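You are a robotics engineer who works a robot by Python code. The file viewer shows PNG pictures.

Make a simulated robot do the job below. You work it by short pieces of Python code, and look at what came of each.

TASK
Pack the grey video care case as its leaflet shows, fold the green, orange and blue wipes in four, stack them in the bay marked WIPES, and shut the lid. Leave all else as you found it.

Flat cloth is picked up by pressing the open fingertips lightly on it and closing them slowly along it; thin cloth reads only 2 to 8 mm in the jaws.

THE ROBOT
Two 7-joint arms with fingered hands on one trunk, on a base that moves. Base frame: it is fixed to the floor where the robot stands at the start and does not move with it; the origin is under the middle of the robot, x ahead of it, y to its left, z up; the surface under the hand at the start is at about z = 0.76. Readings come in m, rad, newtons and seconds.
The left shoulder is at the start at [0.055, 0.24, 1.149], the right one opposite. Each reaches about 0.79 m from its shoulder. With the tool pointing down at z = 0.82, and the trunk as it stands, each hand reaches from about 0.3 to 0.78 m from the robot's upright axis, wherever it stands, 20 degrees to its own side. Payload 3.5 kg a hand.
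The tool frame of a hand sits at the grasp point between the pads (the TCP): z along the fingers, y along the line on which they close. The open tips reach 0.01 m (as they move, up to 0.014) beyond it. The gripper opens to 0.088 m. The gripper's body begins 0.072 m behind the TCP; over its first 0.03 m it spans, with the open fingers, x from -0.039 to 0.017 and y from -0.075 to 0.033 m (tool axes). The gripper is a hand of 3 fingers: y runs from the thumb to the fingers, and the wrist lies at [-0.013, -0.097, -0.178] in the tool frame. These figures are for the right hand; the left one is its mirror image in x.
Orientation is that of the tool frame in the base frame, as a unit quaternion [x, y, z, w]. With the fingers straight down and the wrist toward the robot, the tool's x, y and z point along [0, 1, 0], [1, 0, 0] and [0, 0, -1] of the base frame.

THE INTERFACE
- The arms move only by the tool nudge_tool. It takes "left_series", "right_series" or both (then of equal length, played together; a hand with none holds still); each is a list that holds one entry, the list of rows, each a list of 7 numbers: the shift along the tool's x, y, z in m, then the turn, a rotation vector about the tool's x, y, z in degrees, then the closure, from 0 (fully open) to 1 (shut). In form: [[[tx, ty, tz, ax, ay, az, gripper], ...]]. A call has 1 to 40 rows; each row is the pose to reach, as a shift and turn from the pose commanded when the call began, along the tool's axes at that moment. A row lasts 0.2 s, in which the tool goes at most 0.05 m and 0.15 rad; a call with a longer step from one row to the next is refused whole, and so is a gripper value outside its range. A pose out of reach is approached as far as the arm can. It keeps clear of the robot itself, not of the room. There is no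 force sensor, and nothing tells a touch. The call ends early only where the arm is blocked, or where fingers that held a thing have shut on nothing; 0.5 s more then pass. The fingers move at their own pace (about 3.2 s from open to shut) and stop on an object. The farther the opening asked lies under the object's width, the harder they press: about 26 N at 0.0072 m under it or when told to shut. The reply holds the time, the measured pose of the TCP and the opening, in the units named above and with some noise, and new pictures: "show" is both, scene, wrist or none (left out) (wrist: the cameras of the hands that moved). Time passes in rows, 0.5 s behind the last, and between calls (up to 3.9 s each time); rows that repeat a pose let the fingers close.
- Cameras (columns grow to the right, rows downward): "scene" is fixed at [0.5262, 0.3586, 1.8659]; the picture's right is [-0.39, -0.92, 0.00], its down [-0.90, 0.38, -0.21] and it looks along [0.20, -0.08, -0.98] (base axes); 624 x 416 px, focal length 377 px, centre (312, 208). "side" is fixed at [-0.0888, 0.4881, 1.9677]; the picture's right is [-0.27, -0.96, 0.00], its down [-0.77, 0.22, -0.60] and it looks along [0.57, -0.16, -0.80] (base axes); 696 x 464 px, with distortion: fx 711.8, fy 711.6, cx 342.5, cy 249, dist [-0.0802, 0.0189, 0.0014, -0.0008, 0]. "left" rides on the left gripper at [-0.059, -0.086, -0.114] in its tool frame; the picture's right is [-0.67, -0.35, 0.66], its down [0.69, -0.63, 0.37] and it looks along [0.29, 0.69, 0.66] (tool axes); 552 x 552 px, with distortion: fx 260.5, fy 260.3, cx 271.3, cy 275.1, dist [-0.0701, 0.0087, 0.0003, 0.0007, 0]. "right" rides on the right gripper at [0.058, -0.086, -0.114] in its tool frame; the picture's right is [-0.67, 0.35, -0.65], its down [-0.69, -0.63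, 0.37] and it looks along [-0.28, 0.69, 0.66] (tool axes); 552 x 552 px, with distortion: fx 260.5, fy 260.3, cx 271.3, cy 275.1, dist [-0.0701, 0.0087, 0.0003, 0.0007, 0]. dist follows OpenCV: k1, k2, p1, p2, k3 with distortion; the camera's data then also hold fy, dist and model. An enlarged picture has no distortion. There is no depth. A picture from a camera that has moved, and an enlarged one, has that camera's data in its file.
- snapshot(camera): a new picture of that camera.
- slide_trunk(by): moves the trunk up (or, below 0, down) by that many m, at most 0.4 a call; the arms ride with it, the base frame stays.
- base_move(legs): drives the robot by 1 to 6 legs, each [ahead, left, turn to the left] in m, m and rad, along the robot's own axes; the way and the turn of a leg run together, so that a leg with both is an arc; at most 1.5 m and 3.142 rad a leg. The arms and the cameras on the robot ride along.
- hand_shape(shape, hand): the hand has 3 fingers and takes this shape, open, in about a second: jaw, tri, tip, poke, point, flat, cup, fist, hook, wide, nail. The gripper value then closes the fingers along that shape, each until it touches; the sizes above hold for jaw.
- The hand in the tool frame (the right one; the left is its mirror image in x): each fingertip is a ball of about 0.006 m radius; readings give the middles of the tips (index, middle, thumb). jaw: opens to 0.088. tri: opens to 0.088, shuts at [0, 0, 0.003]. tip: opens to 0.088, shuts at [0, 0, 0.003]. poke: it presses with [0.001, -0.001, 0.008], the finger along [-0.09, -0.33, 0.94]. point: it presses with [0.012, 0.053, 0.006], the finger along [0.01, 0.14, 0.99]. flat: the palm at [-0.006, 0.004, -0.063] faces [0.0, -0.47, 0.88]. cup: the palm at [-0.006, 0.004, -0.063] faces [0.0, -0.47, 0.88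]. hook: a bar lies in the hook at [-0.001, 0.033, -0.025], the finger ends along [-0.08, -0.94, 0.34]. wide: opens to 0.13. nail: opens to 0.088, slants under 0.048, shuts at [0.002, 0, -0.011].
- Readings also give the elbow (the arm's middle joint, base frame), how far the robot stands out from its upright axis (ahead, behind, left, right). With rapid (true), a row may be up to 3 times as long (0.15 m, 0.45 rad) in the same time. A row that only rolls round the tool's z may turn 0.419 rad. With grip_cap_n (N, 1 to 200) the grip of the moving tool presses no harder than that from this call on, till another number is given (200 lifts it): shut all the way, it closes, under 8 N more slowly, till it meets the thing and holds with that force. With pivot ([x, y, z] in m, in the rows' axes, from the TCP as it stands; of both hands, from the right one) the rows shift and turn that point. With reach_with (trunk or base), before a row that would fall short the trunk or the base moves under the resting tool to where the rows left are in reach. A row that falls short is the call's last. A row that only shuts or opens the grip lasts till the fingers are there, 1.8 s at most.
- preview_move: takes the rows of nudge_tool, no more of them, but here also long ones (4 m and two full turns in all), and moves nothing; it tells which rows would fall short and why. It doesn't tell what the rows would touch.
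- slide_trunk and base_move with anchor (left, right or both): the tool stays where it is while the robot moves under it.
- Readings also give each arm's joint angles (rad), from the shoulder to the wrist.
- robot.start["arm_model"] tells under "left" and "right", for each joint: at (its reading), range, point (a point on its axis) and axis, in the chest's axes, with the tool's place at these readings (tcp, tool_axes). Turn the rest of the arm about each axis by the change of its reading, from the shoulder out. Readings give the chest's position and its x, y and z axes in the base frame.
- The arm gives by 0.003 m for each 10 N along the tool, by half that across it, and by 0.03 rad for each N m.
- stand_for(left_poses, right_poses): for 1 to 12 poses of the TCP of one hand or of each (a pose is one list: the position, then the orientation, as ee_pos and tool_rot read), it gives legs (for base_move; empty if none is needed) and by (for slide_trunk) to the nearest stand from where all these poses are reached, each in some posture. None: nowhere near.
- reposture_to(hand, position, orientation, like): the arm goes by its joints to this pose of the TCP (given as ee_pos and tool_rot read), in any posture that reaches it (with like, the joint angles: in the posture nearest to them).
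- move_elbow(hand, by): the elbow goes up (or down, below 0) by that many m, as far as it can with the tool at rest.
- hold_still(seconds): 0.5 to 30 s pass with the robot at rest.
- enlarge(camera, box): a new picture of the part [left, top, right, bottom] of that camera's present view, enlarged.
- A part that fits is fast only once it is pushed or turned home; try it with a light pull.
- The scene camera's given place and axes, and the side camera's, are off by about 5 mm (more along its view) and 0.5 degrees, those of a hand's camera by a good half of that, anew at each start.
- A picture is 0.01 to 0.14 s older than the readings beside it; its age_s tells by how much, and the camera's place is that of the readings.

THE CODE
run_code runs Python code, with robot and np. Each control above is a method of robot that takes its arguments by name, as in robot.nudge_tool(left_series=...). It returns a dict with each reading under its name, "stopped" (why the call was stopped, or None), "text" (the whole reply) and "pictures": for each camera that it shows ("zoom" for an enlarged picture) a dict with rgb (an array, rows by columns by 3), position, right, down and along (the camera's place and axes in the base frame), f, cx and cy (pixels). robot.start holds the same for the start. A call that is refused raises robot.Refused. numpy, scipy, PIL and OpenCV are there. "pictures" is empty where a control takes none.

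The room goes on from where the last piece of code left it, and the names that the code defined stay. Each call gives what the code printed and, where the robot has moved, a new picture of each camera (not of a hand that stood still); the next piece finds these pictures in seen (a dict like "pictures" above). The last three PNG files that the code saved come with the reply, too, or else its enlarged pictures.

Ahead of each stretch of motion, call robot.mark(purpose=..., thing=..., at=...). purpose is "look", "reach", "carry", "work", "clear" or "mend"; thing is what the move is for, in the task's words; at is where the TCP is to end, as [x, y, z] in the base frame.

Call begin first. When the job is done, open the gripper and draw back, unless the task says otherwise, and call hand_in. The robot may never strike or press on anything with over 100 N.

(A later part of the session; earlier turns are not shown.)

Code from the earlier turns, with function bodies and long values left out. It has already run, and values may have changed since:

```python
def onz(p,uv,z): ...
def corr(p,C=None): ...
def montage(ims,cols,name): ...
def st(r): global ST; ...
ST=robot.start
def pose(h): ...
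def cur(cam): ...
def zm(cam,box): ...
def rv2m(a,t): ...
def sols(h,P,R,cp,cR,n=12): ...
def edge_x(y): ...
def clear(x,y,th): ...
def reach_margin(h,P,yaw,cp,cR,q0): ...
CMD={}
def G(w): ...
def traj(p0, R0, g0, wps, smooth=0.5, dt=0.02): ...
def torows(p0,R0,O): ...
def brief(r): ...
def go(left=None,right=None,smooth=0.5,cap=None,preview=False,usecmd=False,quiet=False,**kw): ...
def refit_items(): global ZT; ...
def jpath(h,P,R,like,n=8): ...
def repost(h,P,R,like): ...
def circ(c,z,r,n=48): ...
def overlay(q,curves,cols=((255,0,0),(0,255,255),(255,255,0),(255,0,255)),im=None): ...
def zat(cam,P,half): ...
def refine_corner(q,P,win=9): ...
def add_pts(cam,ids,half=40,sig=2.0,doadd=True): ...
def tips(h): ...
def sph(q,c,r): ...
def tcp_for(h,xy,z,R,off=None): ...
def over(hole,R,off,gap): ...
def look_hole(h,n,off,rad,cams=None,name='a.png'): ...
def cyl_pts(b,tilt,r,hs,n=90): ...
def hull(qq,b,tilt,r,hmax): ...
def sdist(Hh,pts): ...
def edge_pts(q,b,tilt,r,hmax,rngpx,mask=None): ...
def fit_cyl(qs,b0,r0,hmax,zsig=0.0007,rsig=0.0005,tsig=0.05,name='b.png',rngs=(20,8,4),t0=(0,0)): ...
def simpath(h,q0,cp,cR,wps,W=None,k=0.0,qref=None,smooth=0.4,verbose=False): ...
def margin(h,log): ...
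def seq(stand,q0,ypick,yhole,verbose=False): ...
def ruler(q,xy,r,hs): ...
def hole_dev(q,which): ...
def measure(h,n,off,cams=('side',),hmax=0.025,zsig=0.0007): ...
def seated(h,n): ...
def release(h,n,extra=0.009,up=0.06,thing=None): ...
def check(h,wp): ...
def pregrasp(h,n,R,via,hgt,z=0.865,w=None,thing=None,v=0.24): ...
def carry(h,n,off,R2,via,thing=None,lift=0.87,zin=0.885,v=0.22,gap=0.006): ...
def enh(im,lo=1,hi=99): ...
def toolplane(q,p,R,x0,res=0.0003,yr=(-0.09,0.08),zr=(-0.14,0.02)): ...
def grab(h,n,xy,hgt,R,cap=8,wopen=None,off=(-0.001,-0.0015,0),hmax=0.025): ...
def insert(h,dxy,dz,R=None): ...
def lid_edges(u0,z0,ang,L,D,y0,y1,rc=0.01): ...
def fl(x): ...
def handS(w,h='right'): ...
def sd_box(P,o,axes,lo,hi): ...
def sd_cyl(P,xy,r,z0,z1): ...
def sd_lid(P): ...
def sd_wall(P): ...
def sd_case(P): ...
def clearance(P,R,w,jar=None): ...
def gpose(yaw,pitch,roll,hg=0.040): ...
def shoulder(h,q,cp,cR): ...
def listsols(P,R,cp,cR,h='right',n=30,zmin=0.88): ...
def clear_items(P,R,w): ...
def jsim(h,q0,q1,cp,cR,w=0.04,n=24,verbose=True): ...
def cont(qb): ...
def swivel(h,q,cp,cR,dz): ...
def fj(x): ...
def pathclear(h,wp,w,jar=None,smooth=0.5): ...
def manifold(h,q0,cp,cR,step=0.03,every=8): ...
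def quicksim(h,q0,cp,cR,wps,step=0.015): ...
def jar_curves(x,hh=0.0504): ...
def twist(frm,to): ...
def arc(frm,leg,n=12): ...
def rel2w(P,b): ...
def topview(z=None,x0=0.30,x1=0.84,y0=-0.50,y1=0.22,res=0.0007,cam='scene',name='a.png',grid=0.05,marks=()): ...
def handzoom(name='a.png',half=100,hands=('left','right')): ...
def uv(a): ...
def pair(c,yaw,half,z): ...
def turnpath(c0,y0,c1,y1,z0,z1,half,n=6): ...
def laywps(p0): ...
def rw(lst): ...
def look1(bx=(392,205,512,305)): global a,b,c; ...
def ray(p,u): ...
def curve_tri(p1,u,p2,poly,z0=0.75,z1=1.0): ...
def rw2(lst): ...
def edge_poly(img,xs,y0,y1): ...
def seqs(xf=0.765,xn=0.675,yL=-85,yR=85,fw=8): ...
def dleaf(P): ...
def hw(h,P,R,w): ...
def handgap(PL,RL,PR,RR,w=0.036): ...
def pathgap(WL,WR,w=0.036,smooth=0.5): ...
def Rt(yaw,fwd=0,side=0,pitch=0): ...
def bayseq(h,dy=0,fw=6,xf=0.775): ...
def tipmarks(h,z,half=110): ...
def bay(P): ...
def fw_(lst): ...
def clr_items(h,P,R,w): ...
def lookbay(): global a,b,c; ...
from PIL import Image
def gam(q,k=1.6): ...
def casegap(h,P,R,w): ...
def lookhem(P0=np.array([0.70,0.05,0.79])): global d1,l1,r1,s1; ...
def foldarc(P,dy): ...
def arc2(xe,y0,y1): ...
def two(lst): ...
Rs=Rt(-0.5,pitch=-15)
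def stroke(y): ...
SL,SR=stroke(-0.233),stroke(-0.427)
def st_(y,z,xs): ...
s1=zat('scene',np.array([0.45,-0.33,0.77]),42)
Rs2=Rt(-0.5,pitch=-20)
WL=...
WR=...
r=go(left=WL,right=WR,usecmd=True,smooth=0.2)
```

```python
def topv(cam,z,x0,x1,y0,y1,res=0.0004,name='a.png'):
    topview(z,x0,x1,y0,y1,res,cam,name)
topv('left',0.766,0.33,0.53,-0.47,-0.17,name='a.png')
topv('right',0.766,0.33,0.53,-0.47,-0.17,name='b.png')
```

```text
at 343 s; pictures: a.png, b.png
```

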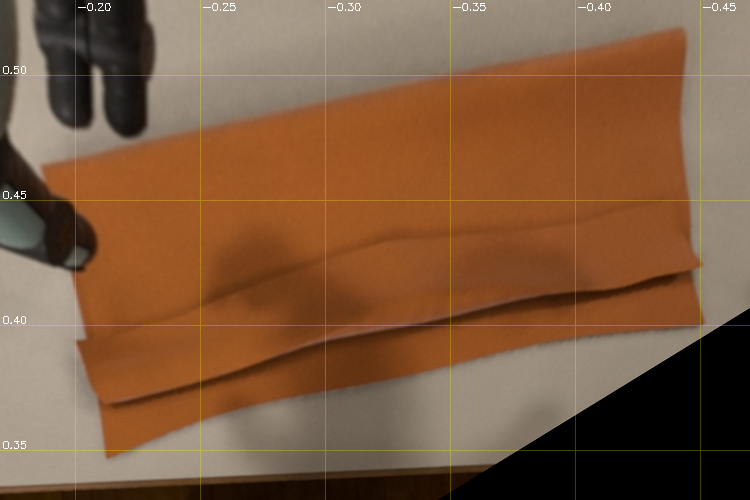

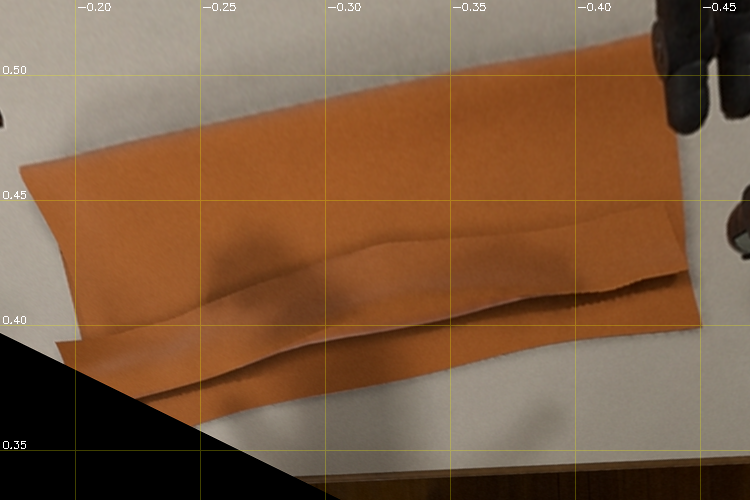

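```python
n12=uv(12)
PINL=np.array([0.3945,-0.229,0])+0.038*n12; PINR=np.array([0.441,-0.421,0])+0.037*n12
def spread(PIN,w,z,pit):
    P=PIN-(w/2+0.006)*n12; P=P.copy(); P[2]=z; return P,Rt(12,pitch=pit),G(w)
a0=spread(PINL,0.026,0.770,1.0); b0=spread(PINR,0.025,0.7695,-1.0)
WL=[(a0[0]+[0,0,0.02],a0[1],None,('t',1.2)),(a0[0],a0[1],None,('t',0.8))]; WR=[(b0[0]+[0,0,0.02],b0[1],None,('t',1.2)),(b0[0],b0[1],None,('t',0.8))]
a1=spread(PINL,0.082,0.769,1.0); b1=spread(PINR,0.082,0.7685,0.0)
check('left',WL+[a1+(('t',2),)]); check('right',WR+[b1+(('t',2),)]); print(pathgap(WL,WR,0.026))
robot.mark(purpose='mend',thing='orange wipe',at=[float(v) for v in a1[0]])
r=go(left=WL,right=WR,usecmd=True,smooth=0.3)
print(np.round(tips('left'),4),np.round(tips('right'),4))
handzoom(half=110)
```

```text
sim [ 1.17  0.52 -1.27  2.23  1.54 -2.71  2.98] err 0.0011 (0.02, 7) elbow zmin 0.907
sim [ 0.76  1.01 -0.82  2.35  1.   -1.7   1.61] err 0.0 (0.14, 4) elbow zmin 0.918
0.0401
t=345.8 stopped=None
 left [0.4131, -0.2257, 0.7721] yaw 11.9 z [ 0.017  0.002 -1.   ] w 0.0265 q [1.26, 0.576, -1.297, 2.189, 1.447, -2.484, 2.854] el [0.355, 0.05, 0.936]
 right [0.4583, -0.4177, 0.7709] yaw 12.3 z [-0.022 -0.002 -1.   ] w 0.0254 q [0.831, 0.983, -0.808, 2.255, 1.07, -1.681, 1.559] el [0.256, -0.713, 0.923]
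 base [-0.0108, -0.2638, -0.003] chest [0.0362, -0.2643, 1.0669]
[[ 0.4325 -0.2263  0.7689]
 [ 0.4306 -0.2125  0.7693]
 [ 0.394  -0.2298  0.7707]] [[ 0.4752 -0.4092  0.7679]
 [ 0.4789 -0.424   0.7677]
 [ 0.4397 -0.422   0.7681]]
at 346 s; pictures: scene, right, left, side, a.png
```

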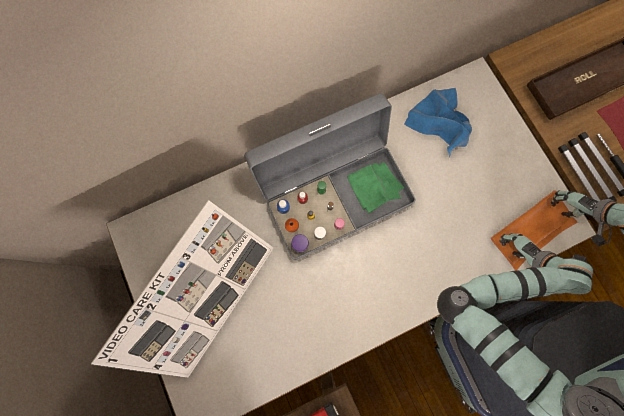

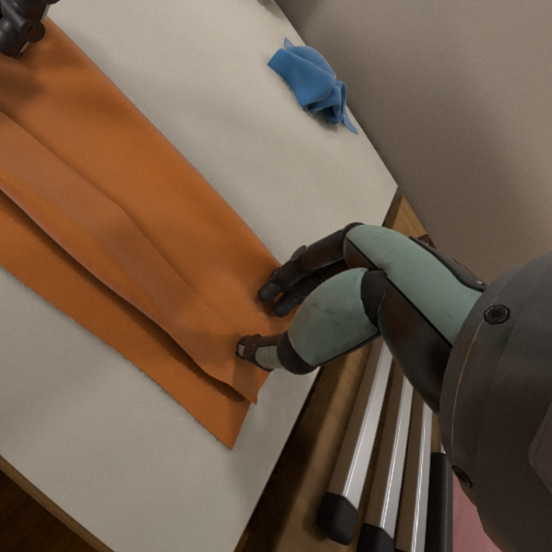

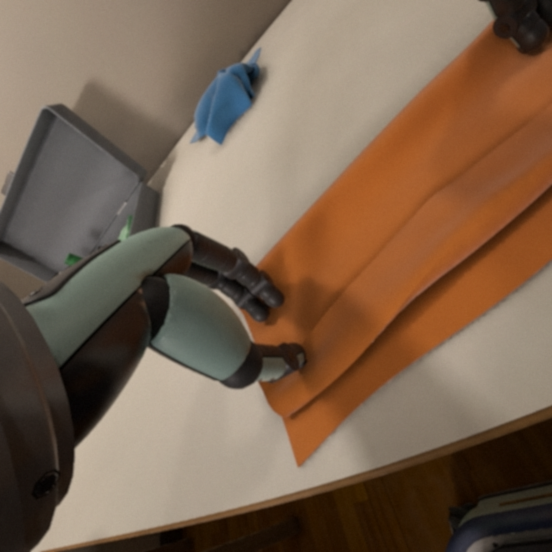

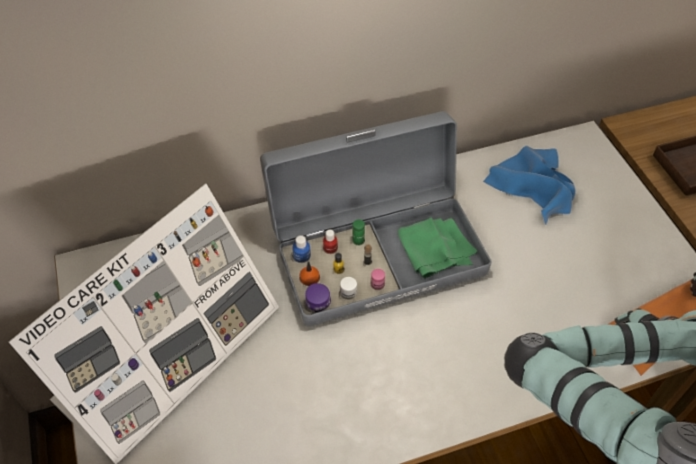

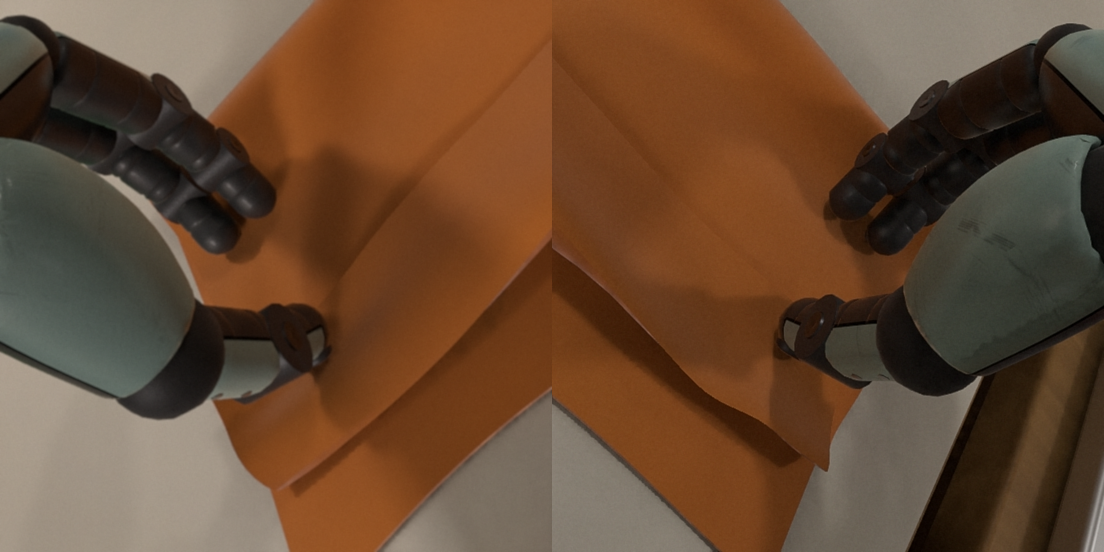

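```python
def spread2(PIN,w,z,pit,yaw):
    P=PIN-(w/2+0.006)*uv(yaw); P=P.copy(); P[2]=z; return P,Rt(yaw,pitch=pit),G(w)
a1=spread2(PINL,0.08,0.7695,1.0,5); b1=spread2(PINR,0.08,0.7688,0.0,12)
WL=[a1+(('t',2.8),)]; WR=[b1+(('t',2.8),)]
check('left',WL)
r=go(left=WL,right=WR,usecmd=True,smooth=0)
print(np.round(tips('left'),4),np.round(tips('right'),4))
handzoom(half=150)
s1=zat('scene',np.array([0.44,-0.32,0.77]),45); Image.fromarray(gam(s1,1.4)).save('b.png')
```

```text
sim [ 1.22  0.6  -1.32  2.28  1.36 -2.44  2.76] err 0.0 (0.16, 7) elbow zmin 0.928
t=349.1 stopped=None
 left [0.3858, -0.2251, 0.7701] yaw 5.3 z [ 0.013  0.002 -1.   ] w 0.0757 q [1.232, 0.593, -1.326, 2.286, 1.393, -2.464, 2.793] el [0.35, 0.058, 0.93]
 right [0.4314, -0.4229, 0.7701] yaw 12.2 z [ 0.002  0.009 -1.   ] w 0.078 q [0.759, 1.023, -0.803, 2.363, 1.009, -1.689, 1.611] el [0.237, -0.725, 0.921]
 base [-0.0108, -0.2638, -0.003] chest [0.0363, -0.2641, 1.0667]
[[ 0.4323 -0.226   0.7679]
 [ 0.4314 -0.212   0.7683]
 [ 0.3379 -0.2303  0.768 ]] [[ 0.4753 -0.4086  0.7674]
 [ 0.4776 -0.4222  0.7673]
 [ 0.3857 -0.433   0.7686]]
at 350 s; pictures: scene, right, left, side, a.png, b.png
```

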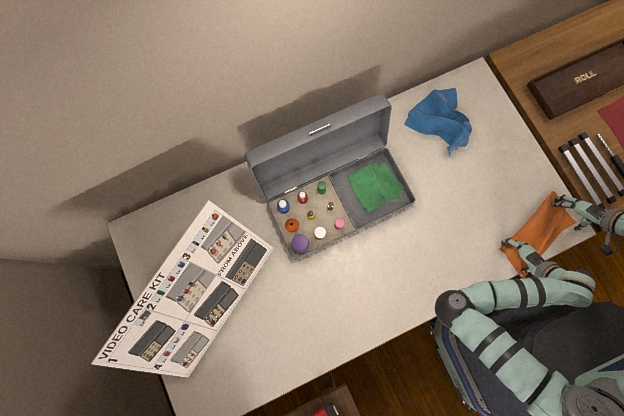

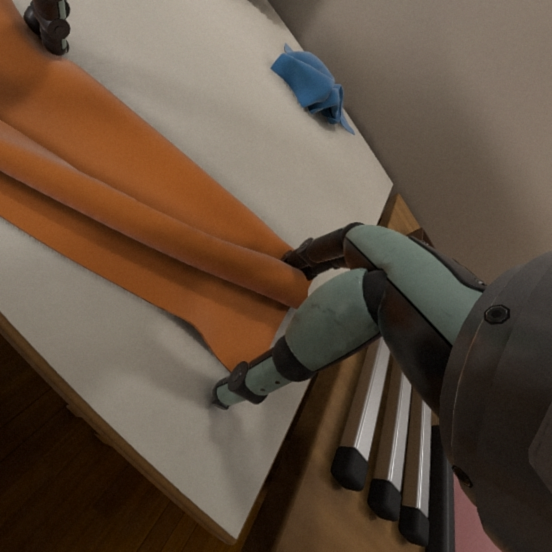

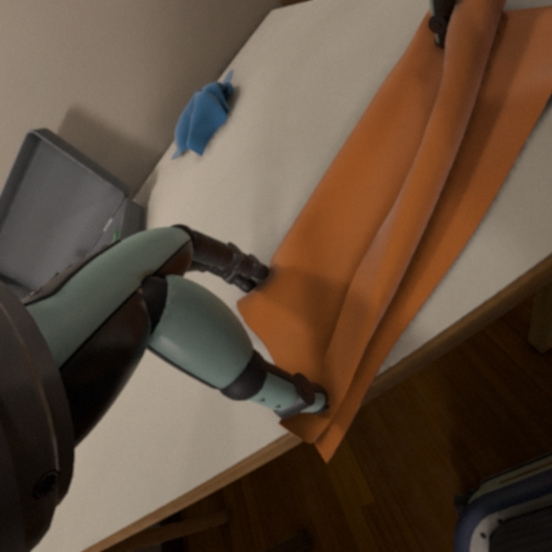

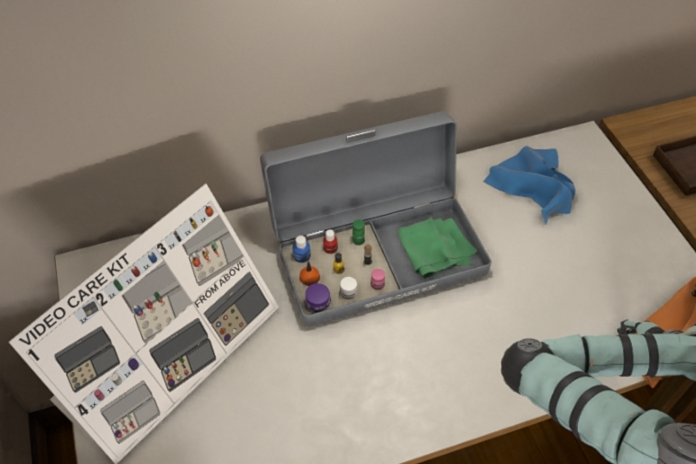

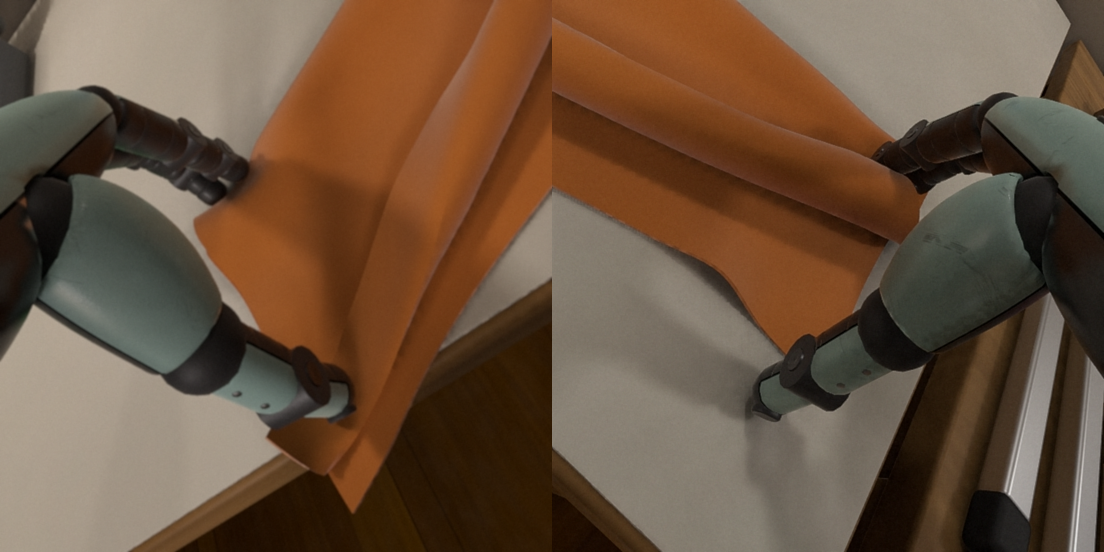

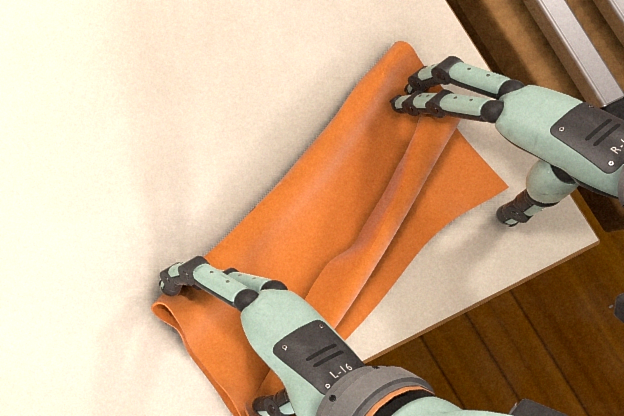

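```python
PLc,RLc=CMD['left']; PRc,RRc=CMD['right']; g=G(0.03)
WL=[(PLc+[0,0,0.025],RLc,None,('t',0.6)),(np.array([0.43,-0.215,0.835]),Rt(8,pitch=0),g,('t',1.9))]
WR=[(PRc+[0.004,0,0.04],RRc,None,('t',0.6)),(np.array([0.51,-0.42,0.835]),Rt(22,pitch=0),g,('t',1.9))]
check('left',WL); check('right',WR)
robot.mark(purpose='mend',thing='orange wipe',at=[0.43,-0.215,0.77])
r=go(left=WL,right=WR,usecmd=True,smooth=0.3)
topview(0.766,0.27,0.56,-0.48,-0.15,0.0005,'left','a.png')
topview(0.766,0.27,0.56,-0.48,-0.15,0.0005,'right','b.png')
topview(0.766,0.27,0.56,-0.48,-0.15,0.0005,'scene','c.png')
```

```text
sim [ 1.36  0.67 -1.16  2.24  1.61 -2.45  2.71] err 0.0 (0.2, 7) elbow zmin 0.935
sim [ 0.99  1.02 -0.71  2.11  1.3  -1.57  1.23] err 0.0 (0.14, 4) elbow zmin 0.926
t=353.2 stopped=None
 left [0.4302, -0.2153, 0.8351] yaw 8.0 z [ 0.002 -0.004 -1.   ] w 0.0269 q [1.368, 0.672, -1.161, 2.257, 1.628, -2.468, 2.745] el [0.367, 0.067, 0.979]
 right [0.5094, -0.4207, 0.835] yaw 22.0 z [-0.008  0.003 -1.   ] w 0.0296 q [0.984, 1.031, -0.696, 2.128, 1.319, -1.574, 1.236] el [0.281, -0.713, 0.961]
 base [-0.0108, -0.2639, -0.003] chest [0.0375, -0.2643, 1.0665]
at 353 s; pictures: scene, right, left, side, a.png, b.png, c.png
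```

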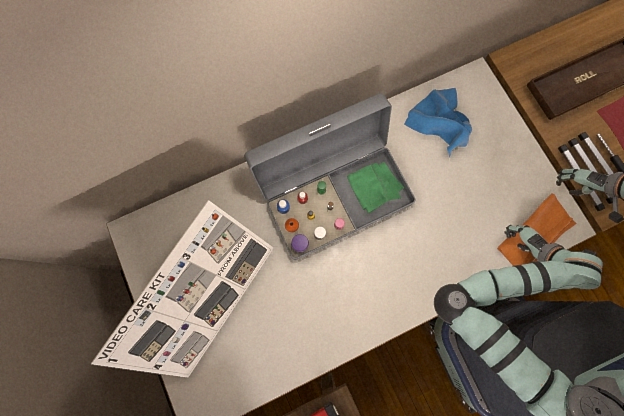

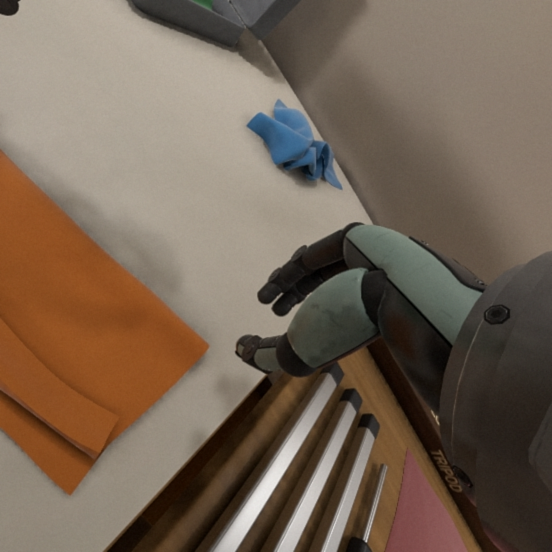

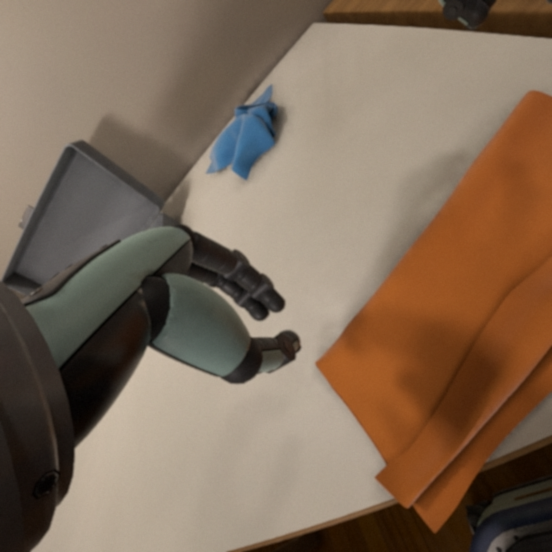

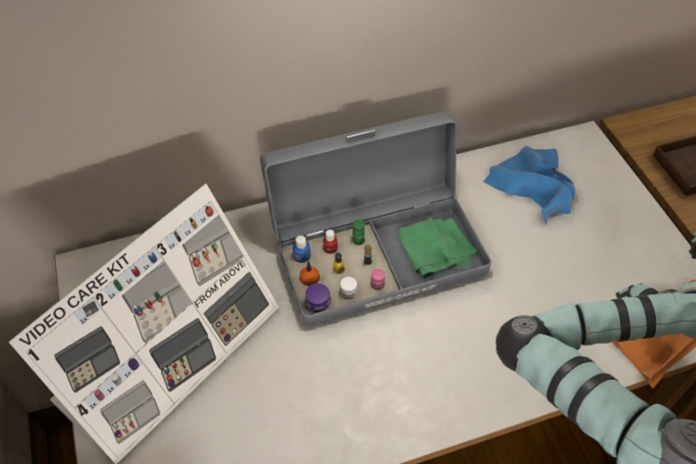

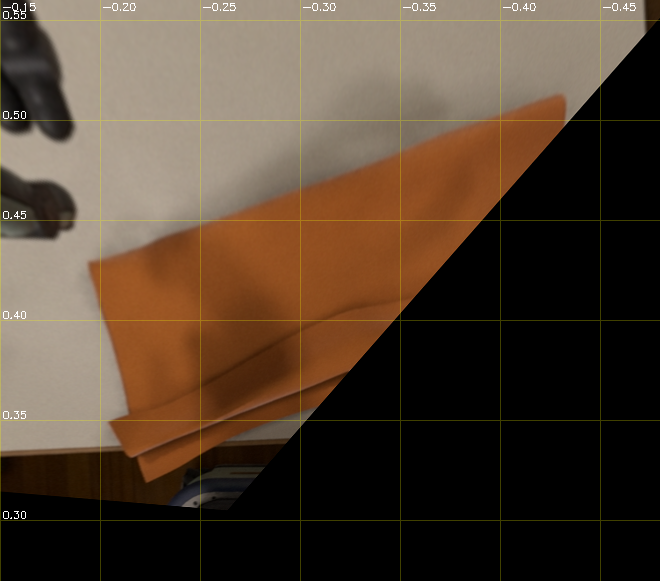

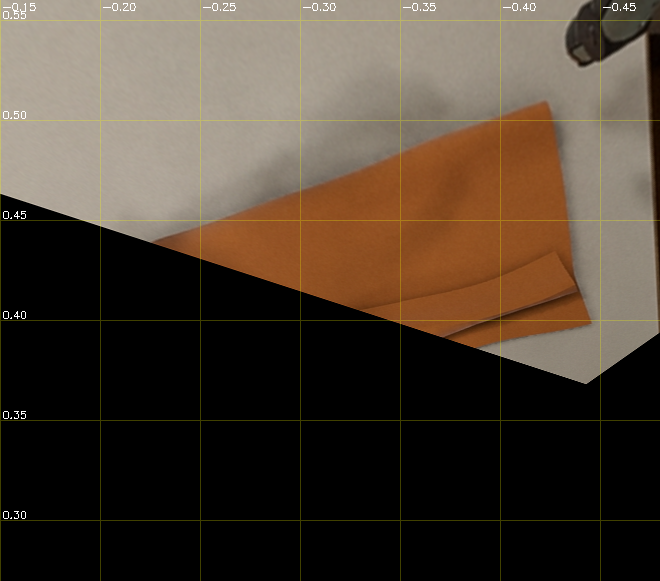

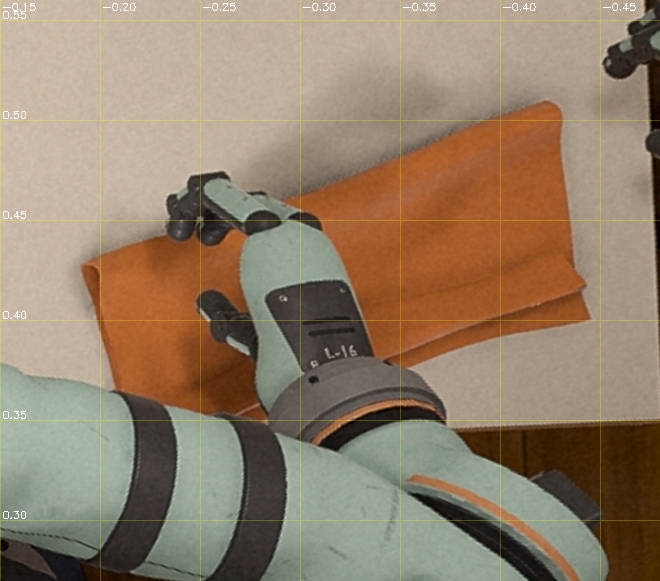

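```python
ROT=19.5; bvec=uv(ROT); avec=uv(ROT+90)
def ab(a_,b_,z): return a_*avec+b_*bvec+np.array([0,0,z])
PN=ab(-0.524,0.251,0.7708); PF=ab(-0.540,0.3255,0.7705); print(PN,PF)
SP=0.0745; LEAD=0.016
RF0=Rt(-90+ROT,2,pitch=2); RN0=Rt(90+ROT,7,pitch=0.5)
print(handgap(PF,RF0,PN,RN0,0.03))
g=G(0.03)
WL=[(np.array([0.47,-0.29,0.85]),Rt(-40),g,('t',1.3)),(PF+[0,0,0.022],RF0,g,('t',1.5))]
WR=[(np.array([0.44,-0.44,0.845]),Rt(70),g,('t',1.3)),(PN+[0,0,0.022],RN0,g,('t',1.5))]
print('gap',pathgap(WL,WR,0.03)); check('left',WL); check('right',WR)
r=go(left=WL,right=WR,preview=True)
```

```text
[ 0.4115 -0.4102  0.7708] [ 0.4871 -0.4004  0.7705]
0.02155848115057473
gap 0.0185
sim [ 1.27  0.29 -0.96  1.53  1.29 -1.29  0.43] err 0.0 (0.26, 4) elbow zmin 0.92
sim [ 0.84  1.02 -0.64  2.04  2.06 -1.54 -0.53] err 0.0 (0.35, 4) elbow zmin 0.935
17 rows: every row is in reach
left fingertips at the last pose, as now bent (base frame): [[0.487, -0.416, 0.79], [0.502, -0.415, 0.791], [0.482, -0.388, 0.79]]
right fingertips at the last pose, as now bent (base frame): [[0.402, -0.395, 0.788], [0.415, -0.389, 0.79], [0.419, -0.429, 0.791]]
at 353 s; pictures: scene, side
```

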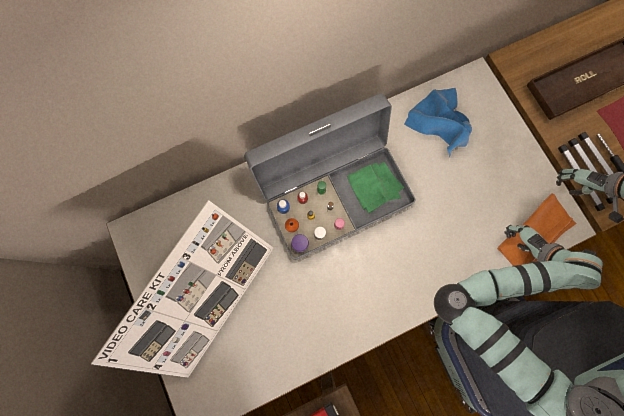

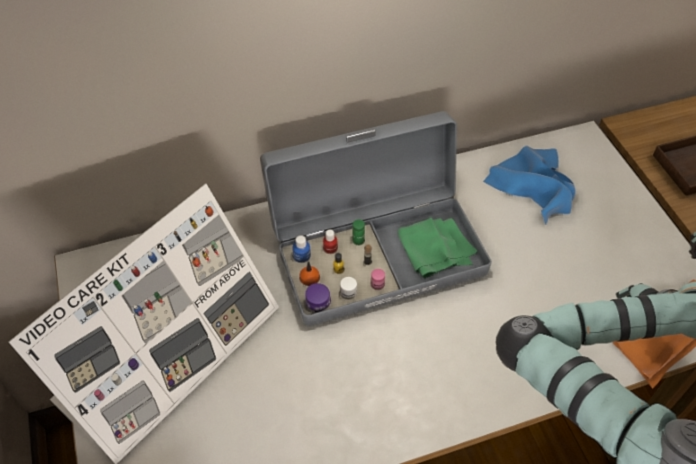

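```python
robot.mark(purpose='reach',thing='orange wipe',at=[float(v) for v in PF])
g=G(0.032)
WL=[(w[0],w[1],g,w[3]) for w in WL]; WR=[(w[0],w[1],g,w[3]) for w in WR]
r=go(left=WL,right=WR,usecmd=True)
print(ST['left_fingertips'],ST['right_fingertips'])
montage([tipmarks('left',0.766),tipmarks('right',0.766)],2,'a.png')
```

```text
t=357.1 stopped=None
 left [0.4867, -0.4013, 0.7934] yaw -70.2 z [ 0.048 -0.032 -0.998] w 0.0324 q [1.271, 0.284, -0.962, 1.541, 1.279, -1.302, 0.452] el [0.358, -0.032, 0.921]
 right [0.4115, -0.4112, 0.7933] yaw 109.5 z [ 0.115  0.012 -0.993] w 0.03 q [0.841, 1.031, -0.641, 2.054, 2.065, -1.525, -0.534] el [0.255, -0.723, 0.94]
 base [-0.0108, -0.2638, -0.003] chest [0.0373, -0.2649, 1.0673]
[[-0.0057, 0.0219, 0.0031], [0.0083, 0.0219, 0.0037], [0.0011, -0.0232, 0.0014]] [[0.0051, 0.0217, 0.0032], [-0.0091, 0.0222, 0.0026], [0.0005, -0.0214, 0.0031]]
at 357 s; pictures: scene, right, left, side, a.png
```

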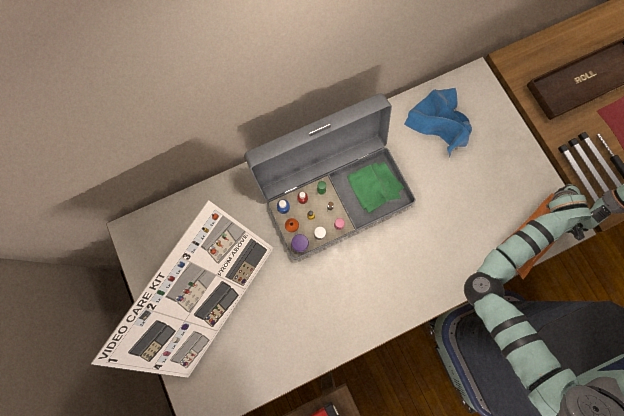

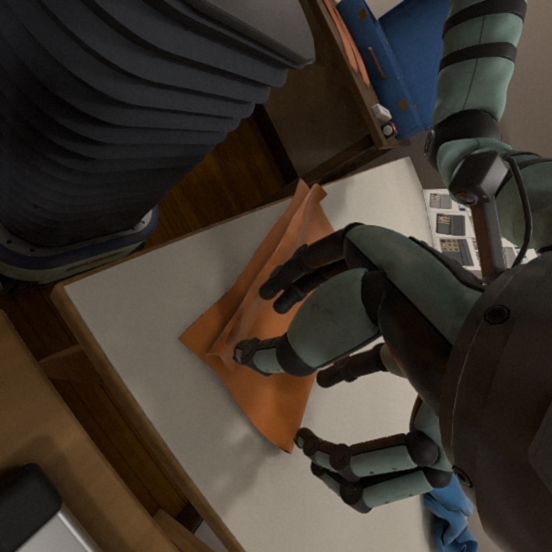

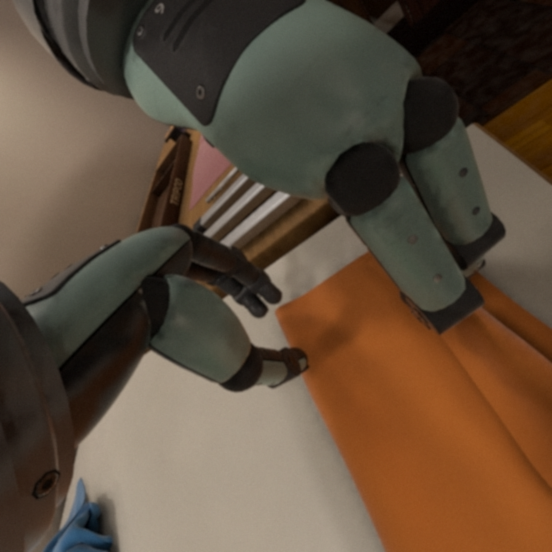

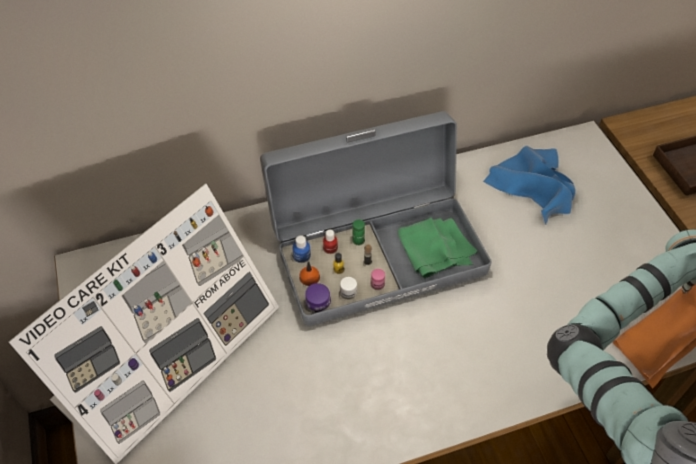

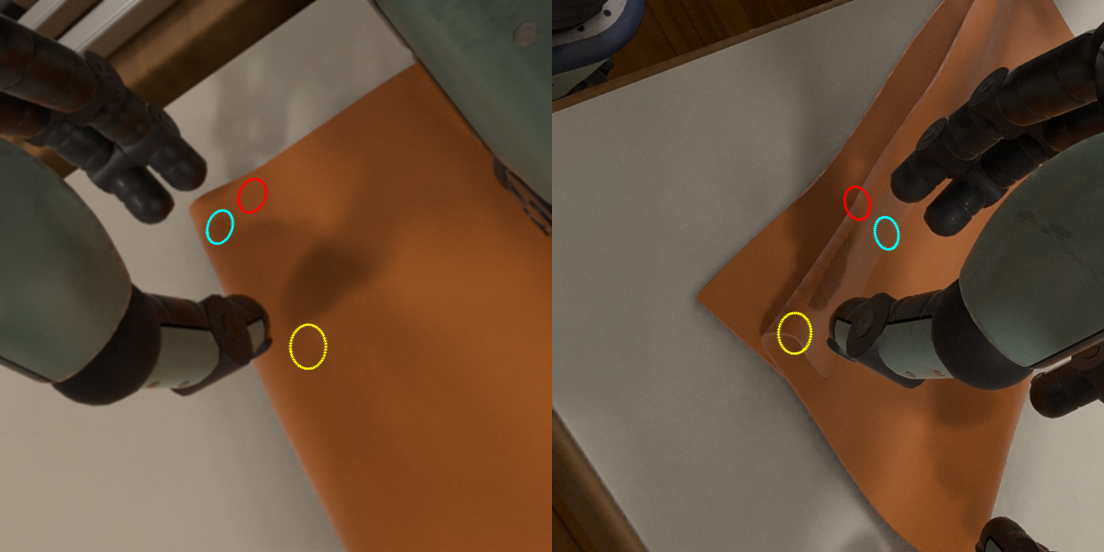

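```python
PN=ab(-0.5235,0.2535,0.7705); PF=ab(-0.539,0.3255,0.7703); SP=0.072; LEAD=0.0155
WL=[(PF,RF0,g,('t',1.0))]; WR=[(PN,RN0,g,('t',1.0))]
r=go(left=WL,right=WR,usecmd=True,smooth=0.3)
print(np.round(tips('left'),4),np.round(tips('right'),4))
if pose('left')[0][2]>PF[2]+0.0005 and pose('right')[0][2]>PN[2]+0.0005:
    up=lambda P,R:[(None,None,1.0,('t',1.9)),(None,None,1.0,('t',0.6)),(P+0.003*avec+[0,0,0.012],R,1.0,('t',0.6)),(P+0.01*avec+[0.003,0,0.04],R,1.0,('t',0.6))]
    r=go(left=up(PF,RF0),right=up(PN,RN0),usecmd=True,smooth=0)
    print(ST['left_fingertips'],ST['right_fingertips'])
    a=zm('right',[130,180,400,480]); b=zm('left',[200,170,520,440]); montage([gam(a,1.5),gam(b,1.5)],2,'a.png')
```

```text
t=359.0 stopped=None
 left [0.4864, -0.4, 0.772] yaw -70.7 z [ 0.048 -0.03  -0.998] w 0.0328 q [1.236, 0.276, -0.977, 1.508, 1.251, -1.253, 0.398] el [0.352, -0.032, 0.911]
 right [0.4132, -0.4091, 0.7724] yaw 109.5 z [ 0.115  0.014 -0.993] w 0.0304 q [0.798, 0.983, -0.639, 2.016, 2.018, -1.529, -0.569] el [0.25, -0.716, 0.923]
 base [-0.0108, -0.2639, -0.003] chest [0.0362, -0.2647, 1.0676]
[[ 0.4884 -0.4226  0.7697]
 [ 0.5016 -0.418   0.7696]
 [ 0.4802 -0.3792  0.769 ]] [[ 0.4015 -0.3904  0.7682]
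 [ 0.4146 -0.3851  0.7703]
 [ 0.4202 -0.4294  0.7698]]
t=364.3 stopped=None
 left [0.4864, -0.3903, 0.81] yaw -70.7 z [ 0.048 -0.032 -0.998] w 0.0059 q [1.288, 0.328, -0.946, 1.592, 1.332, -1.335, 0.469] el [0.362, -0.022, 0.93]
 right [0.4133, -0.4002, 0.8108] yaw 109.5 z [ 0.115  0.012 -0.993] w 0.0043 q [0.894, 1.018, -0.642, 2.065, 2.087, -1.552, -0.469] el [0.266, -0.717, 0.945]
 base [-0.0108, -0.2639, -0.003] chest [0.0373, -0.2648, 1.0674]
[[-0.0051, 0.0096, 0.0031], [0.0106, 0.0081, 0.0022], [-0.002, -0.0029, 0.0003]] [[0.006, 0.0077, 0.0035], [-0.0079, 0.0065, 0.0024], [0.0013, -0.0018, 0.0002]]
at 364 s; pictures: scene, right, left, side, a.png
```

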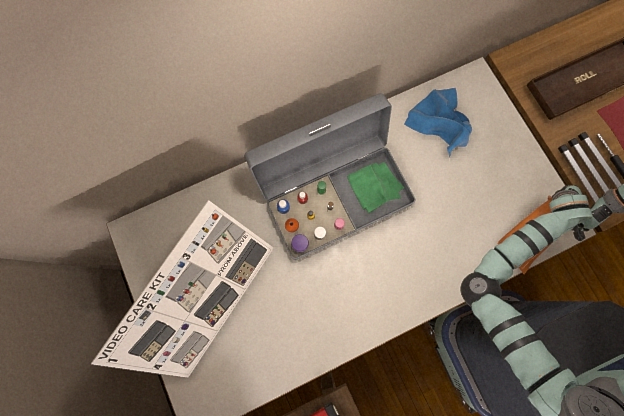

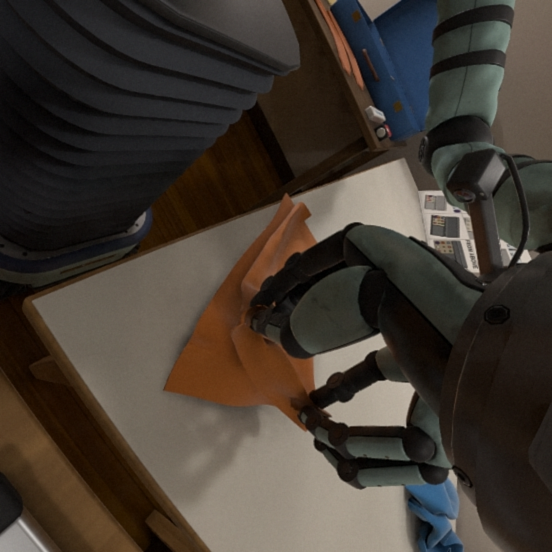

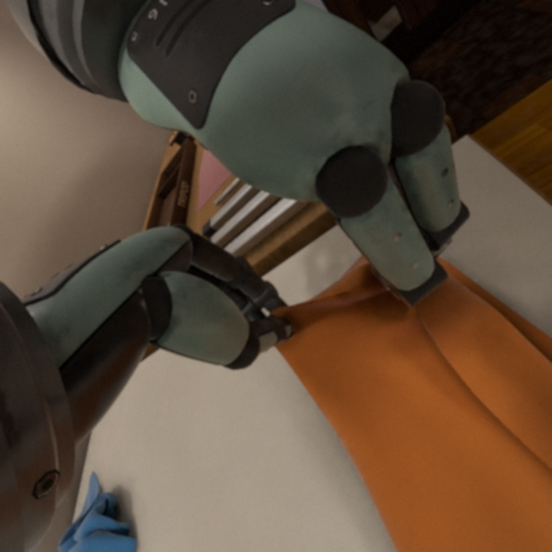

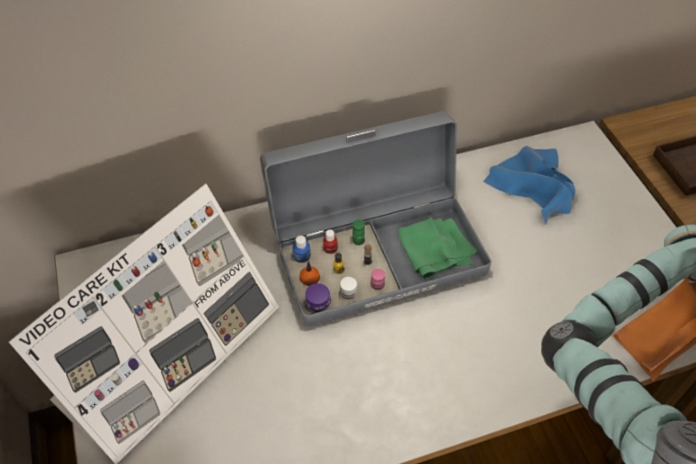

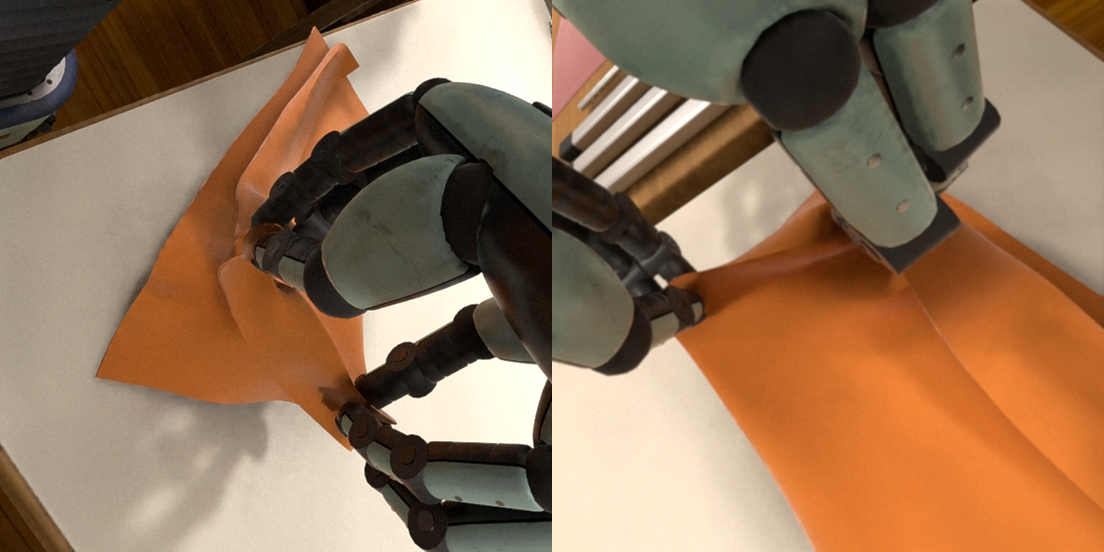

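```python
A=corr(a)
def toab(P): return np.round([np.array(P)@avec,np.array(P)@bvec,P[2]],4)
for n,u in (('corner',(98,377)),('near edge',(150,270)),('near edge2',(200,185)),('end edge',(190,402))):
    print(n,toab(onz(A,u,0.763)))
print('TCP R',toab(pose('right')[0]),'TCP L',toab(pose('left')[0]))
r1=zat('right',pose('right')[0]+[0,0,-0.02],70); Image.fromarray(gam(r1,1.7)).save('a.png')
```

```text
corner [-0.5674  0.2479  0.763 ]
near edge [-0.5285  0.2404  0.763 ]
near edge2 [-0.4841  0.2357  0.763 ]
end edge [-0.5558  0.2843  0.763 ]
TCP R [-0.5152  0.256   0.8108] TCP L [-0.5303  0.3282  0.81  ]
at 364 s; pictures: a.png
```

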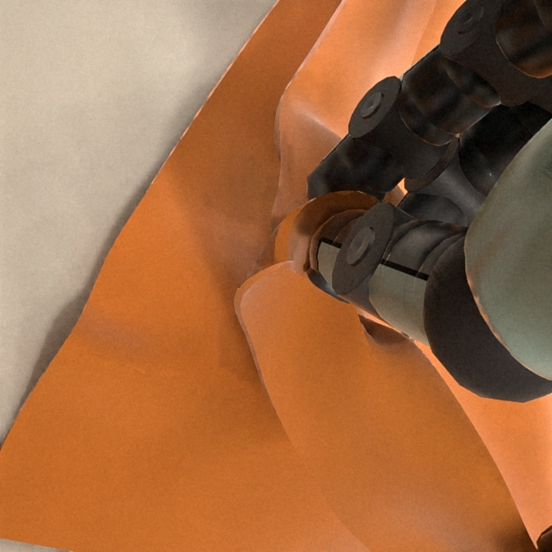

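```python
g42=G(0.042)
PF1=ab(-0.536,0.3265,0.782); PN1=ab(-0.518,0.256,0.781); PN2=ab(-0.529,0.257,0.781)
WL=[(PF1,RF0,1.0,('t',0.9)),(None,None,1.0,('t',1.7))]
WR=[(PN1,RN0,1.0,('t',0.9)),(PN2,RN0,g42,('t',1.7))]
robot.mark(purpose='mend',thing='orange wipe',at=[float(v) for v in PN2])
r=go(left=WL,right=WR,usecmd=True,smooth=0.1)
Image.fromarray(np.clip(tipmarks('right',0.764,90)*1.5,0,255).astype(np.uint8)).save('a.png')
```

```text
t=367.6 stopped=None
 left [0.487, -0.396, 0.7819] yaw -70.7 z [ 0.048 -0.032 -0.998] w 0.0059 q [1.25, 0.295, -0.97, 1.538, 1.272, -1.276, 0.419] el [0.355, -0.027, 0.916]
 right [0.4185, -0.4136, 0.7816] yaw 109.4 z [ 0.115  0.012 -0.993] w 0.041 q [0.826, 1.007, -0.639, 2.012, 2.051, -1.531, -0.571] el [0.254, -0.72, 0.932]
 base [-0.0108, -0.2639, -0.003] chest [0.0373, -0.2649, 1.0674]
at 368 s; pictures: scene, right, left, side, a.png
```

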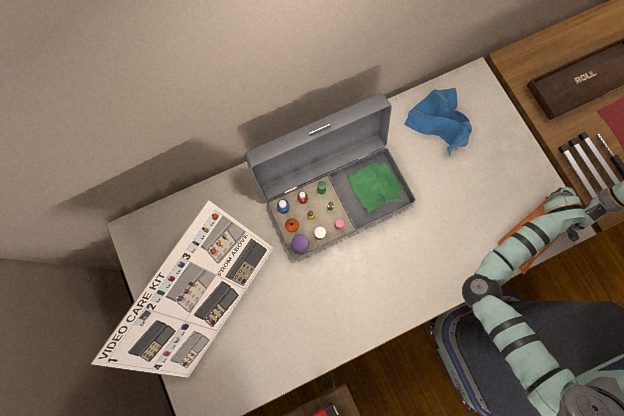

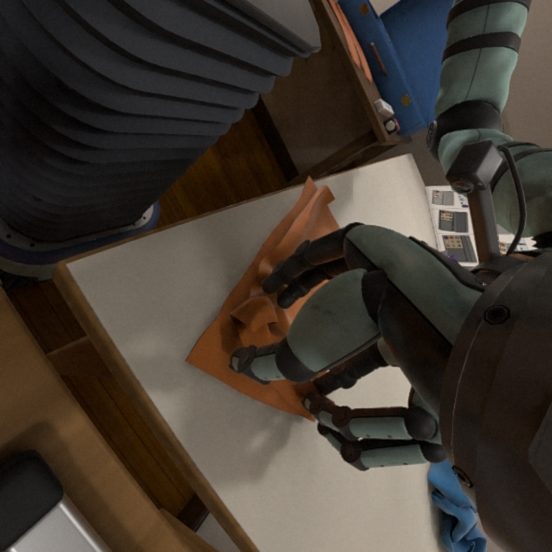

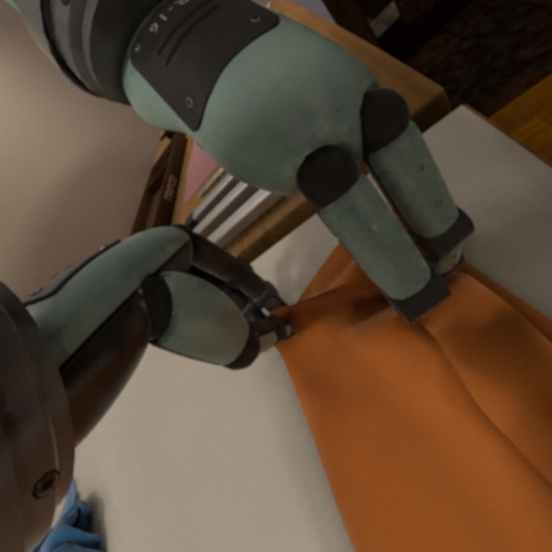

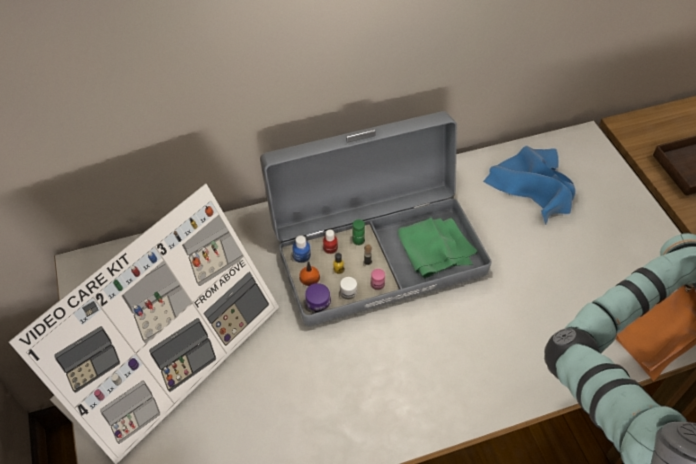

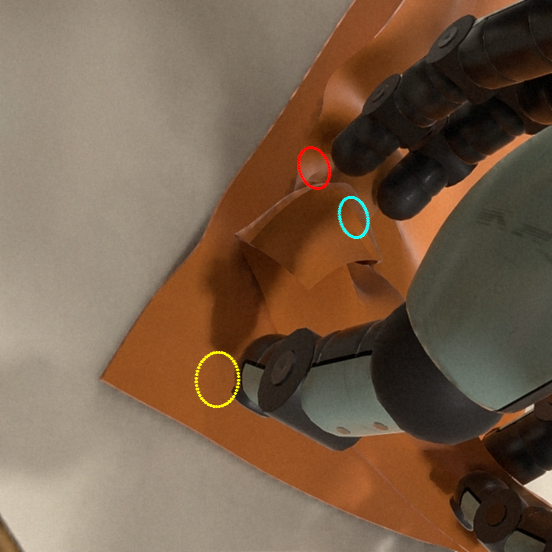

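```python
PN3=ab(-0.529,0.2575,0.7695); RN1=Rt(90+ROT,7,pitch=2.5)
WR=[(PN3,RN1,g42,('t',0.8)),(None,None,g42,('t',0.2)),(None,None,1.0,('t',2.2)),(None,None,1.0,('t',0.6)),(PN3+0.003*avec+[0,0,0.013],RN1,1.0,('t',0.6)),(ab(-0.518,0.259,0.812),RN1,1.0,('t',0.6))]
WL=[(ab(-0.538,0.3265,0.778),RF0,1.0,('t',0.8)),(None,None,1.0,('t',0.2)),(None,None,1.0,('t',2.2)),(None,None,1.0,('t',0.6)),(ab(-0.536,0.3265,0.785),RF0,1.0,('t',0.6)),(ab(-0.528,0.328,0.814),RF0,1.0,('t',0.6))]
r=go(left=WL,right=WR,usecmd=True,smooth=0)
print(ST['left_fingertips'],ST['right_fingertips'])
a=zm('right',[130,180,400,480]); b=zm('left',[200,170,520,440]); montage([gam(a,1.5),gam(b,1.5)],2,'a.png')
```

```text
t=373.6 stopped=None
 left [0.4855, -0.3882, 0.8144] yaw -70.7 z [ 0.048 -0.032 -0.998] w 0.0059 q [1.297, 0.339, -0.944, 1.609, 1.342, -1.346, 0.483] el [0.364, -0.019, 0.931]
 right [0.4168, -0.4029, 0.8127] yaw 109.9 z [ 0.105  0.047 -0.993] w 0.0055 q [0.878, 1.021, -0.616, 2.04, 2.131, -1.55, -0.518] el [0.263, -0.719, 0.943]
 base [-0.0108, -0.2638, -0.003] chest [0.0376, -0.2648, 1.0665]
[[-0.0051, 0.0096, 0.0031], [0.0106, 0.0081, 0.0022], [-0.002, -0.0029, 0.0003]] [[0.0042, 0.0075, 0.0032], [-0.0107, 0.0073, 0.0023], [0.0, -0.0005, -0.0006]]
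at 374 s; pictures: scene, right, left, side, a.png
```

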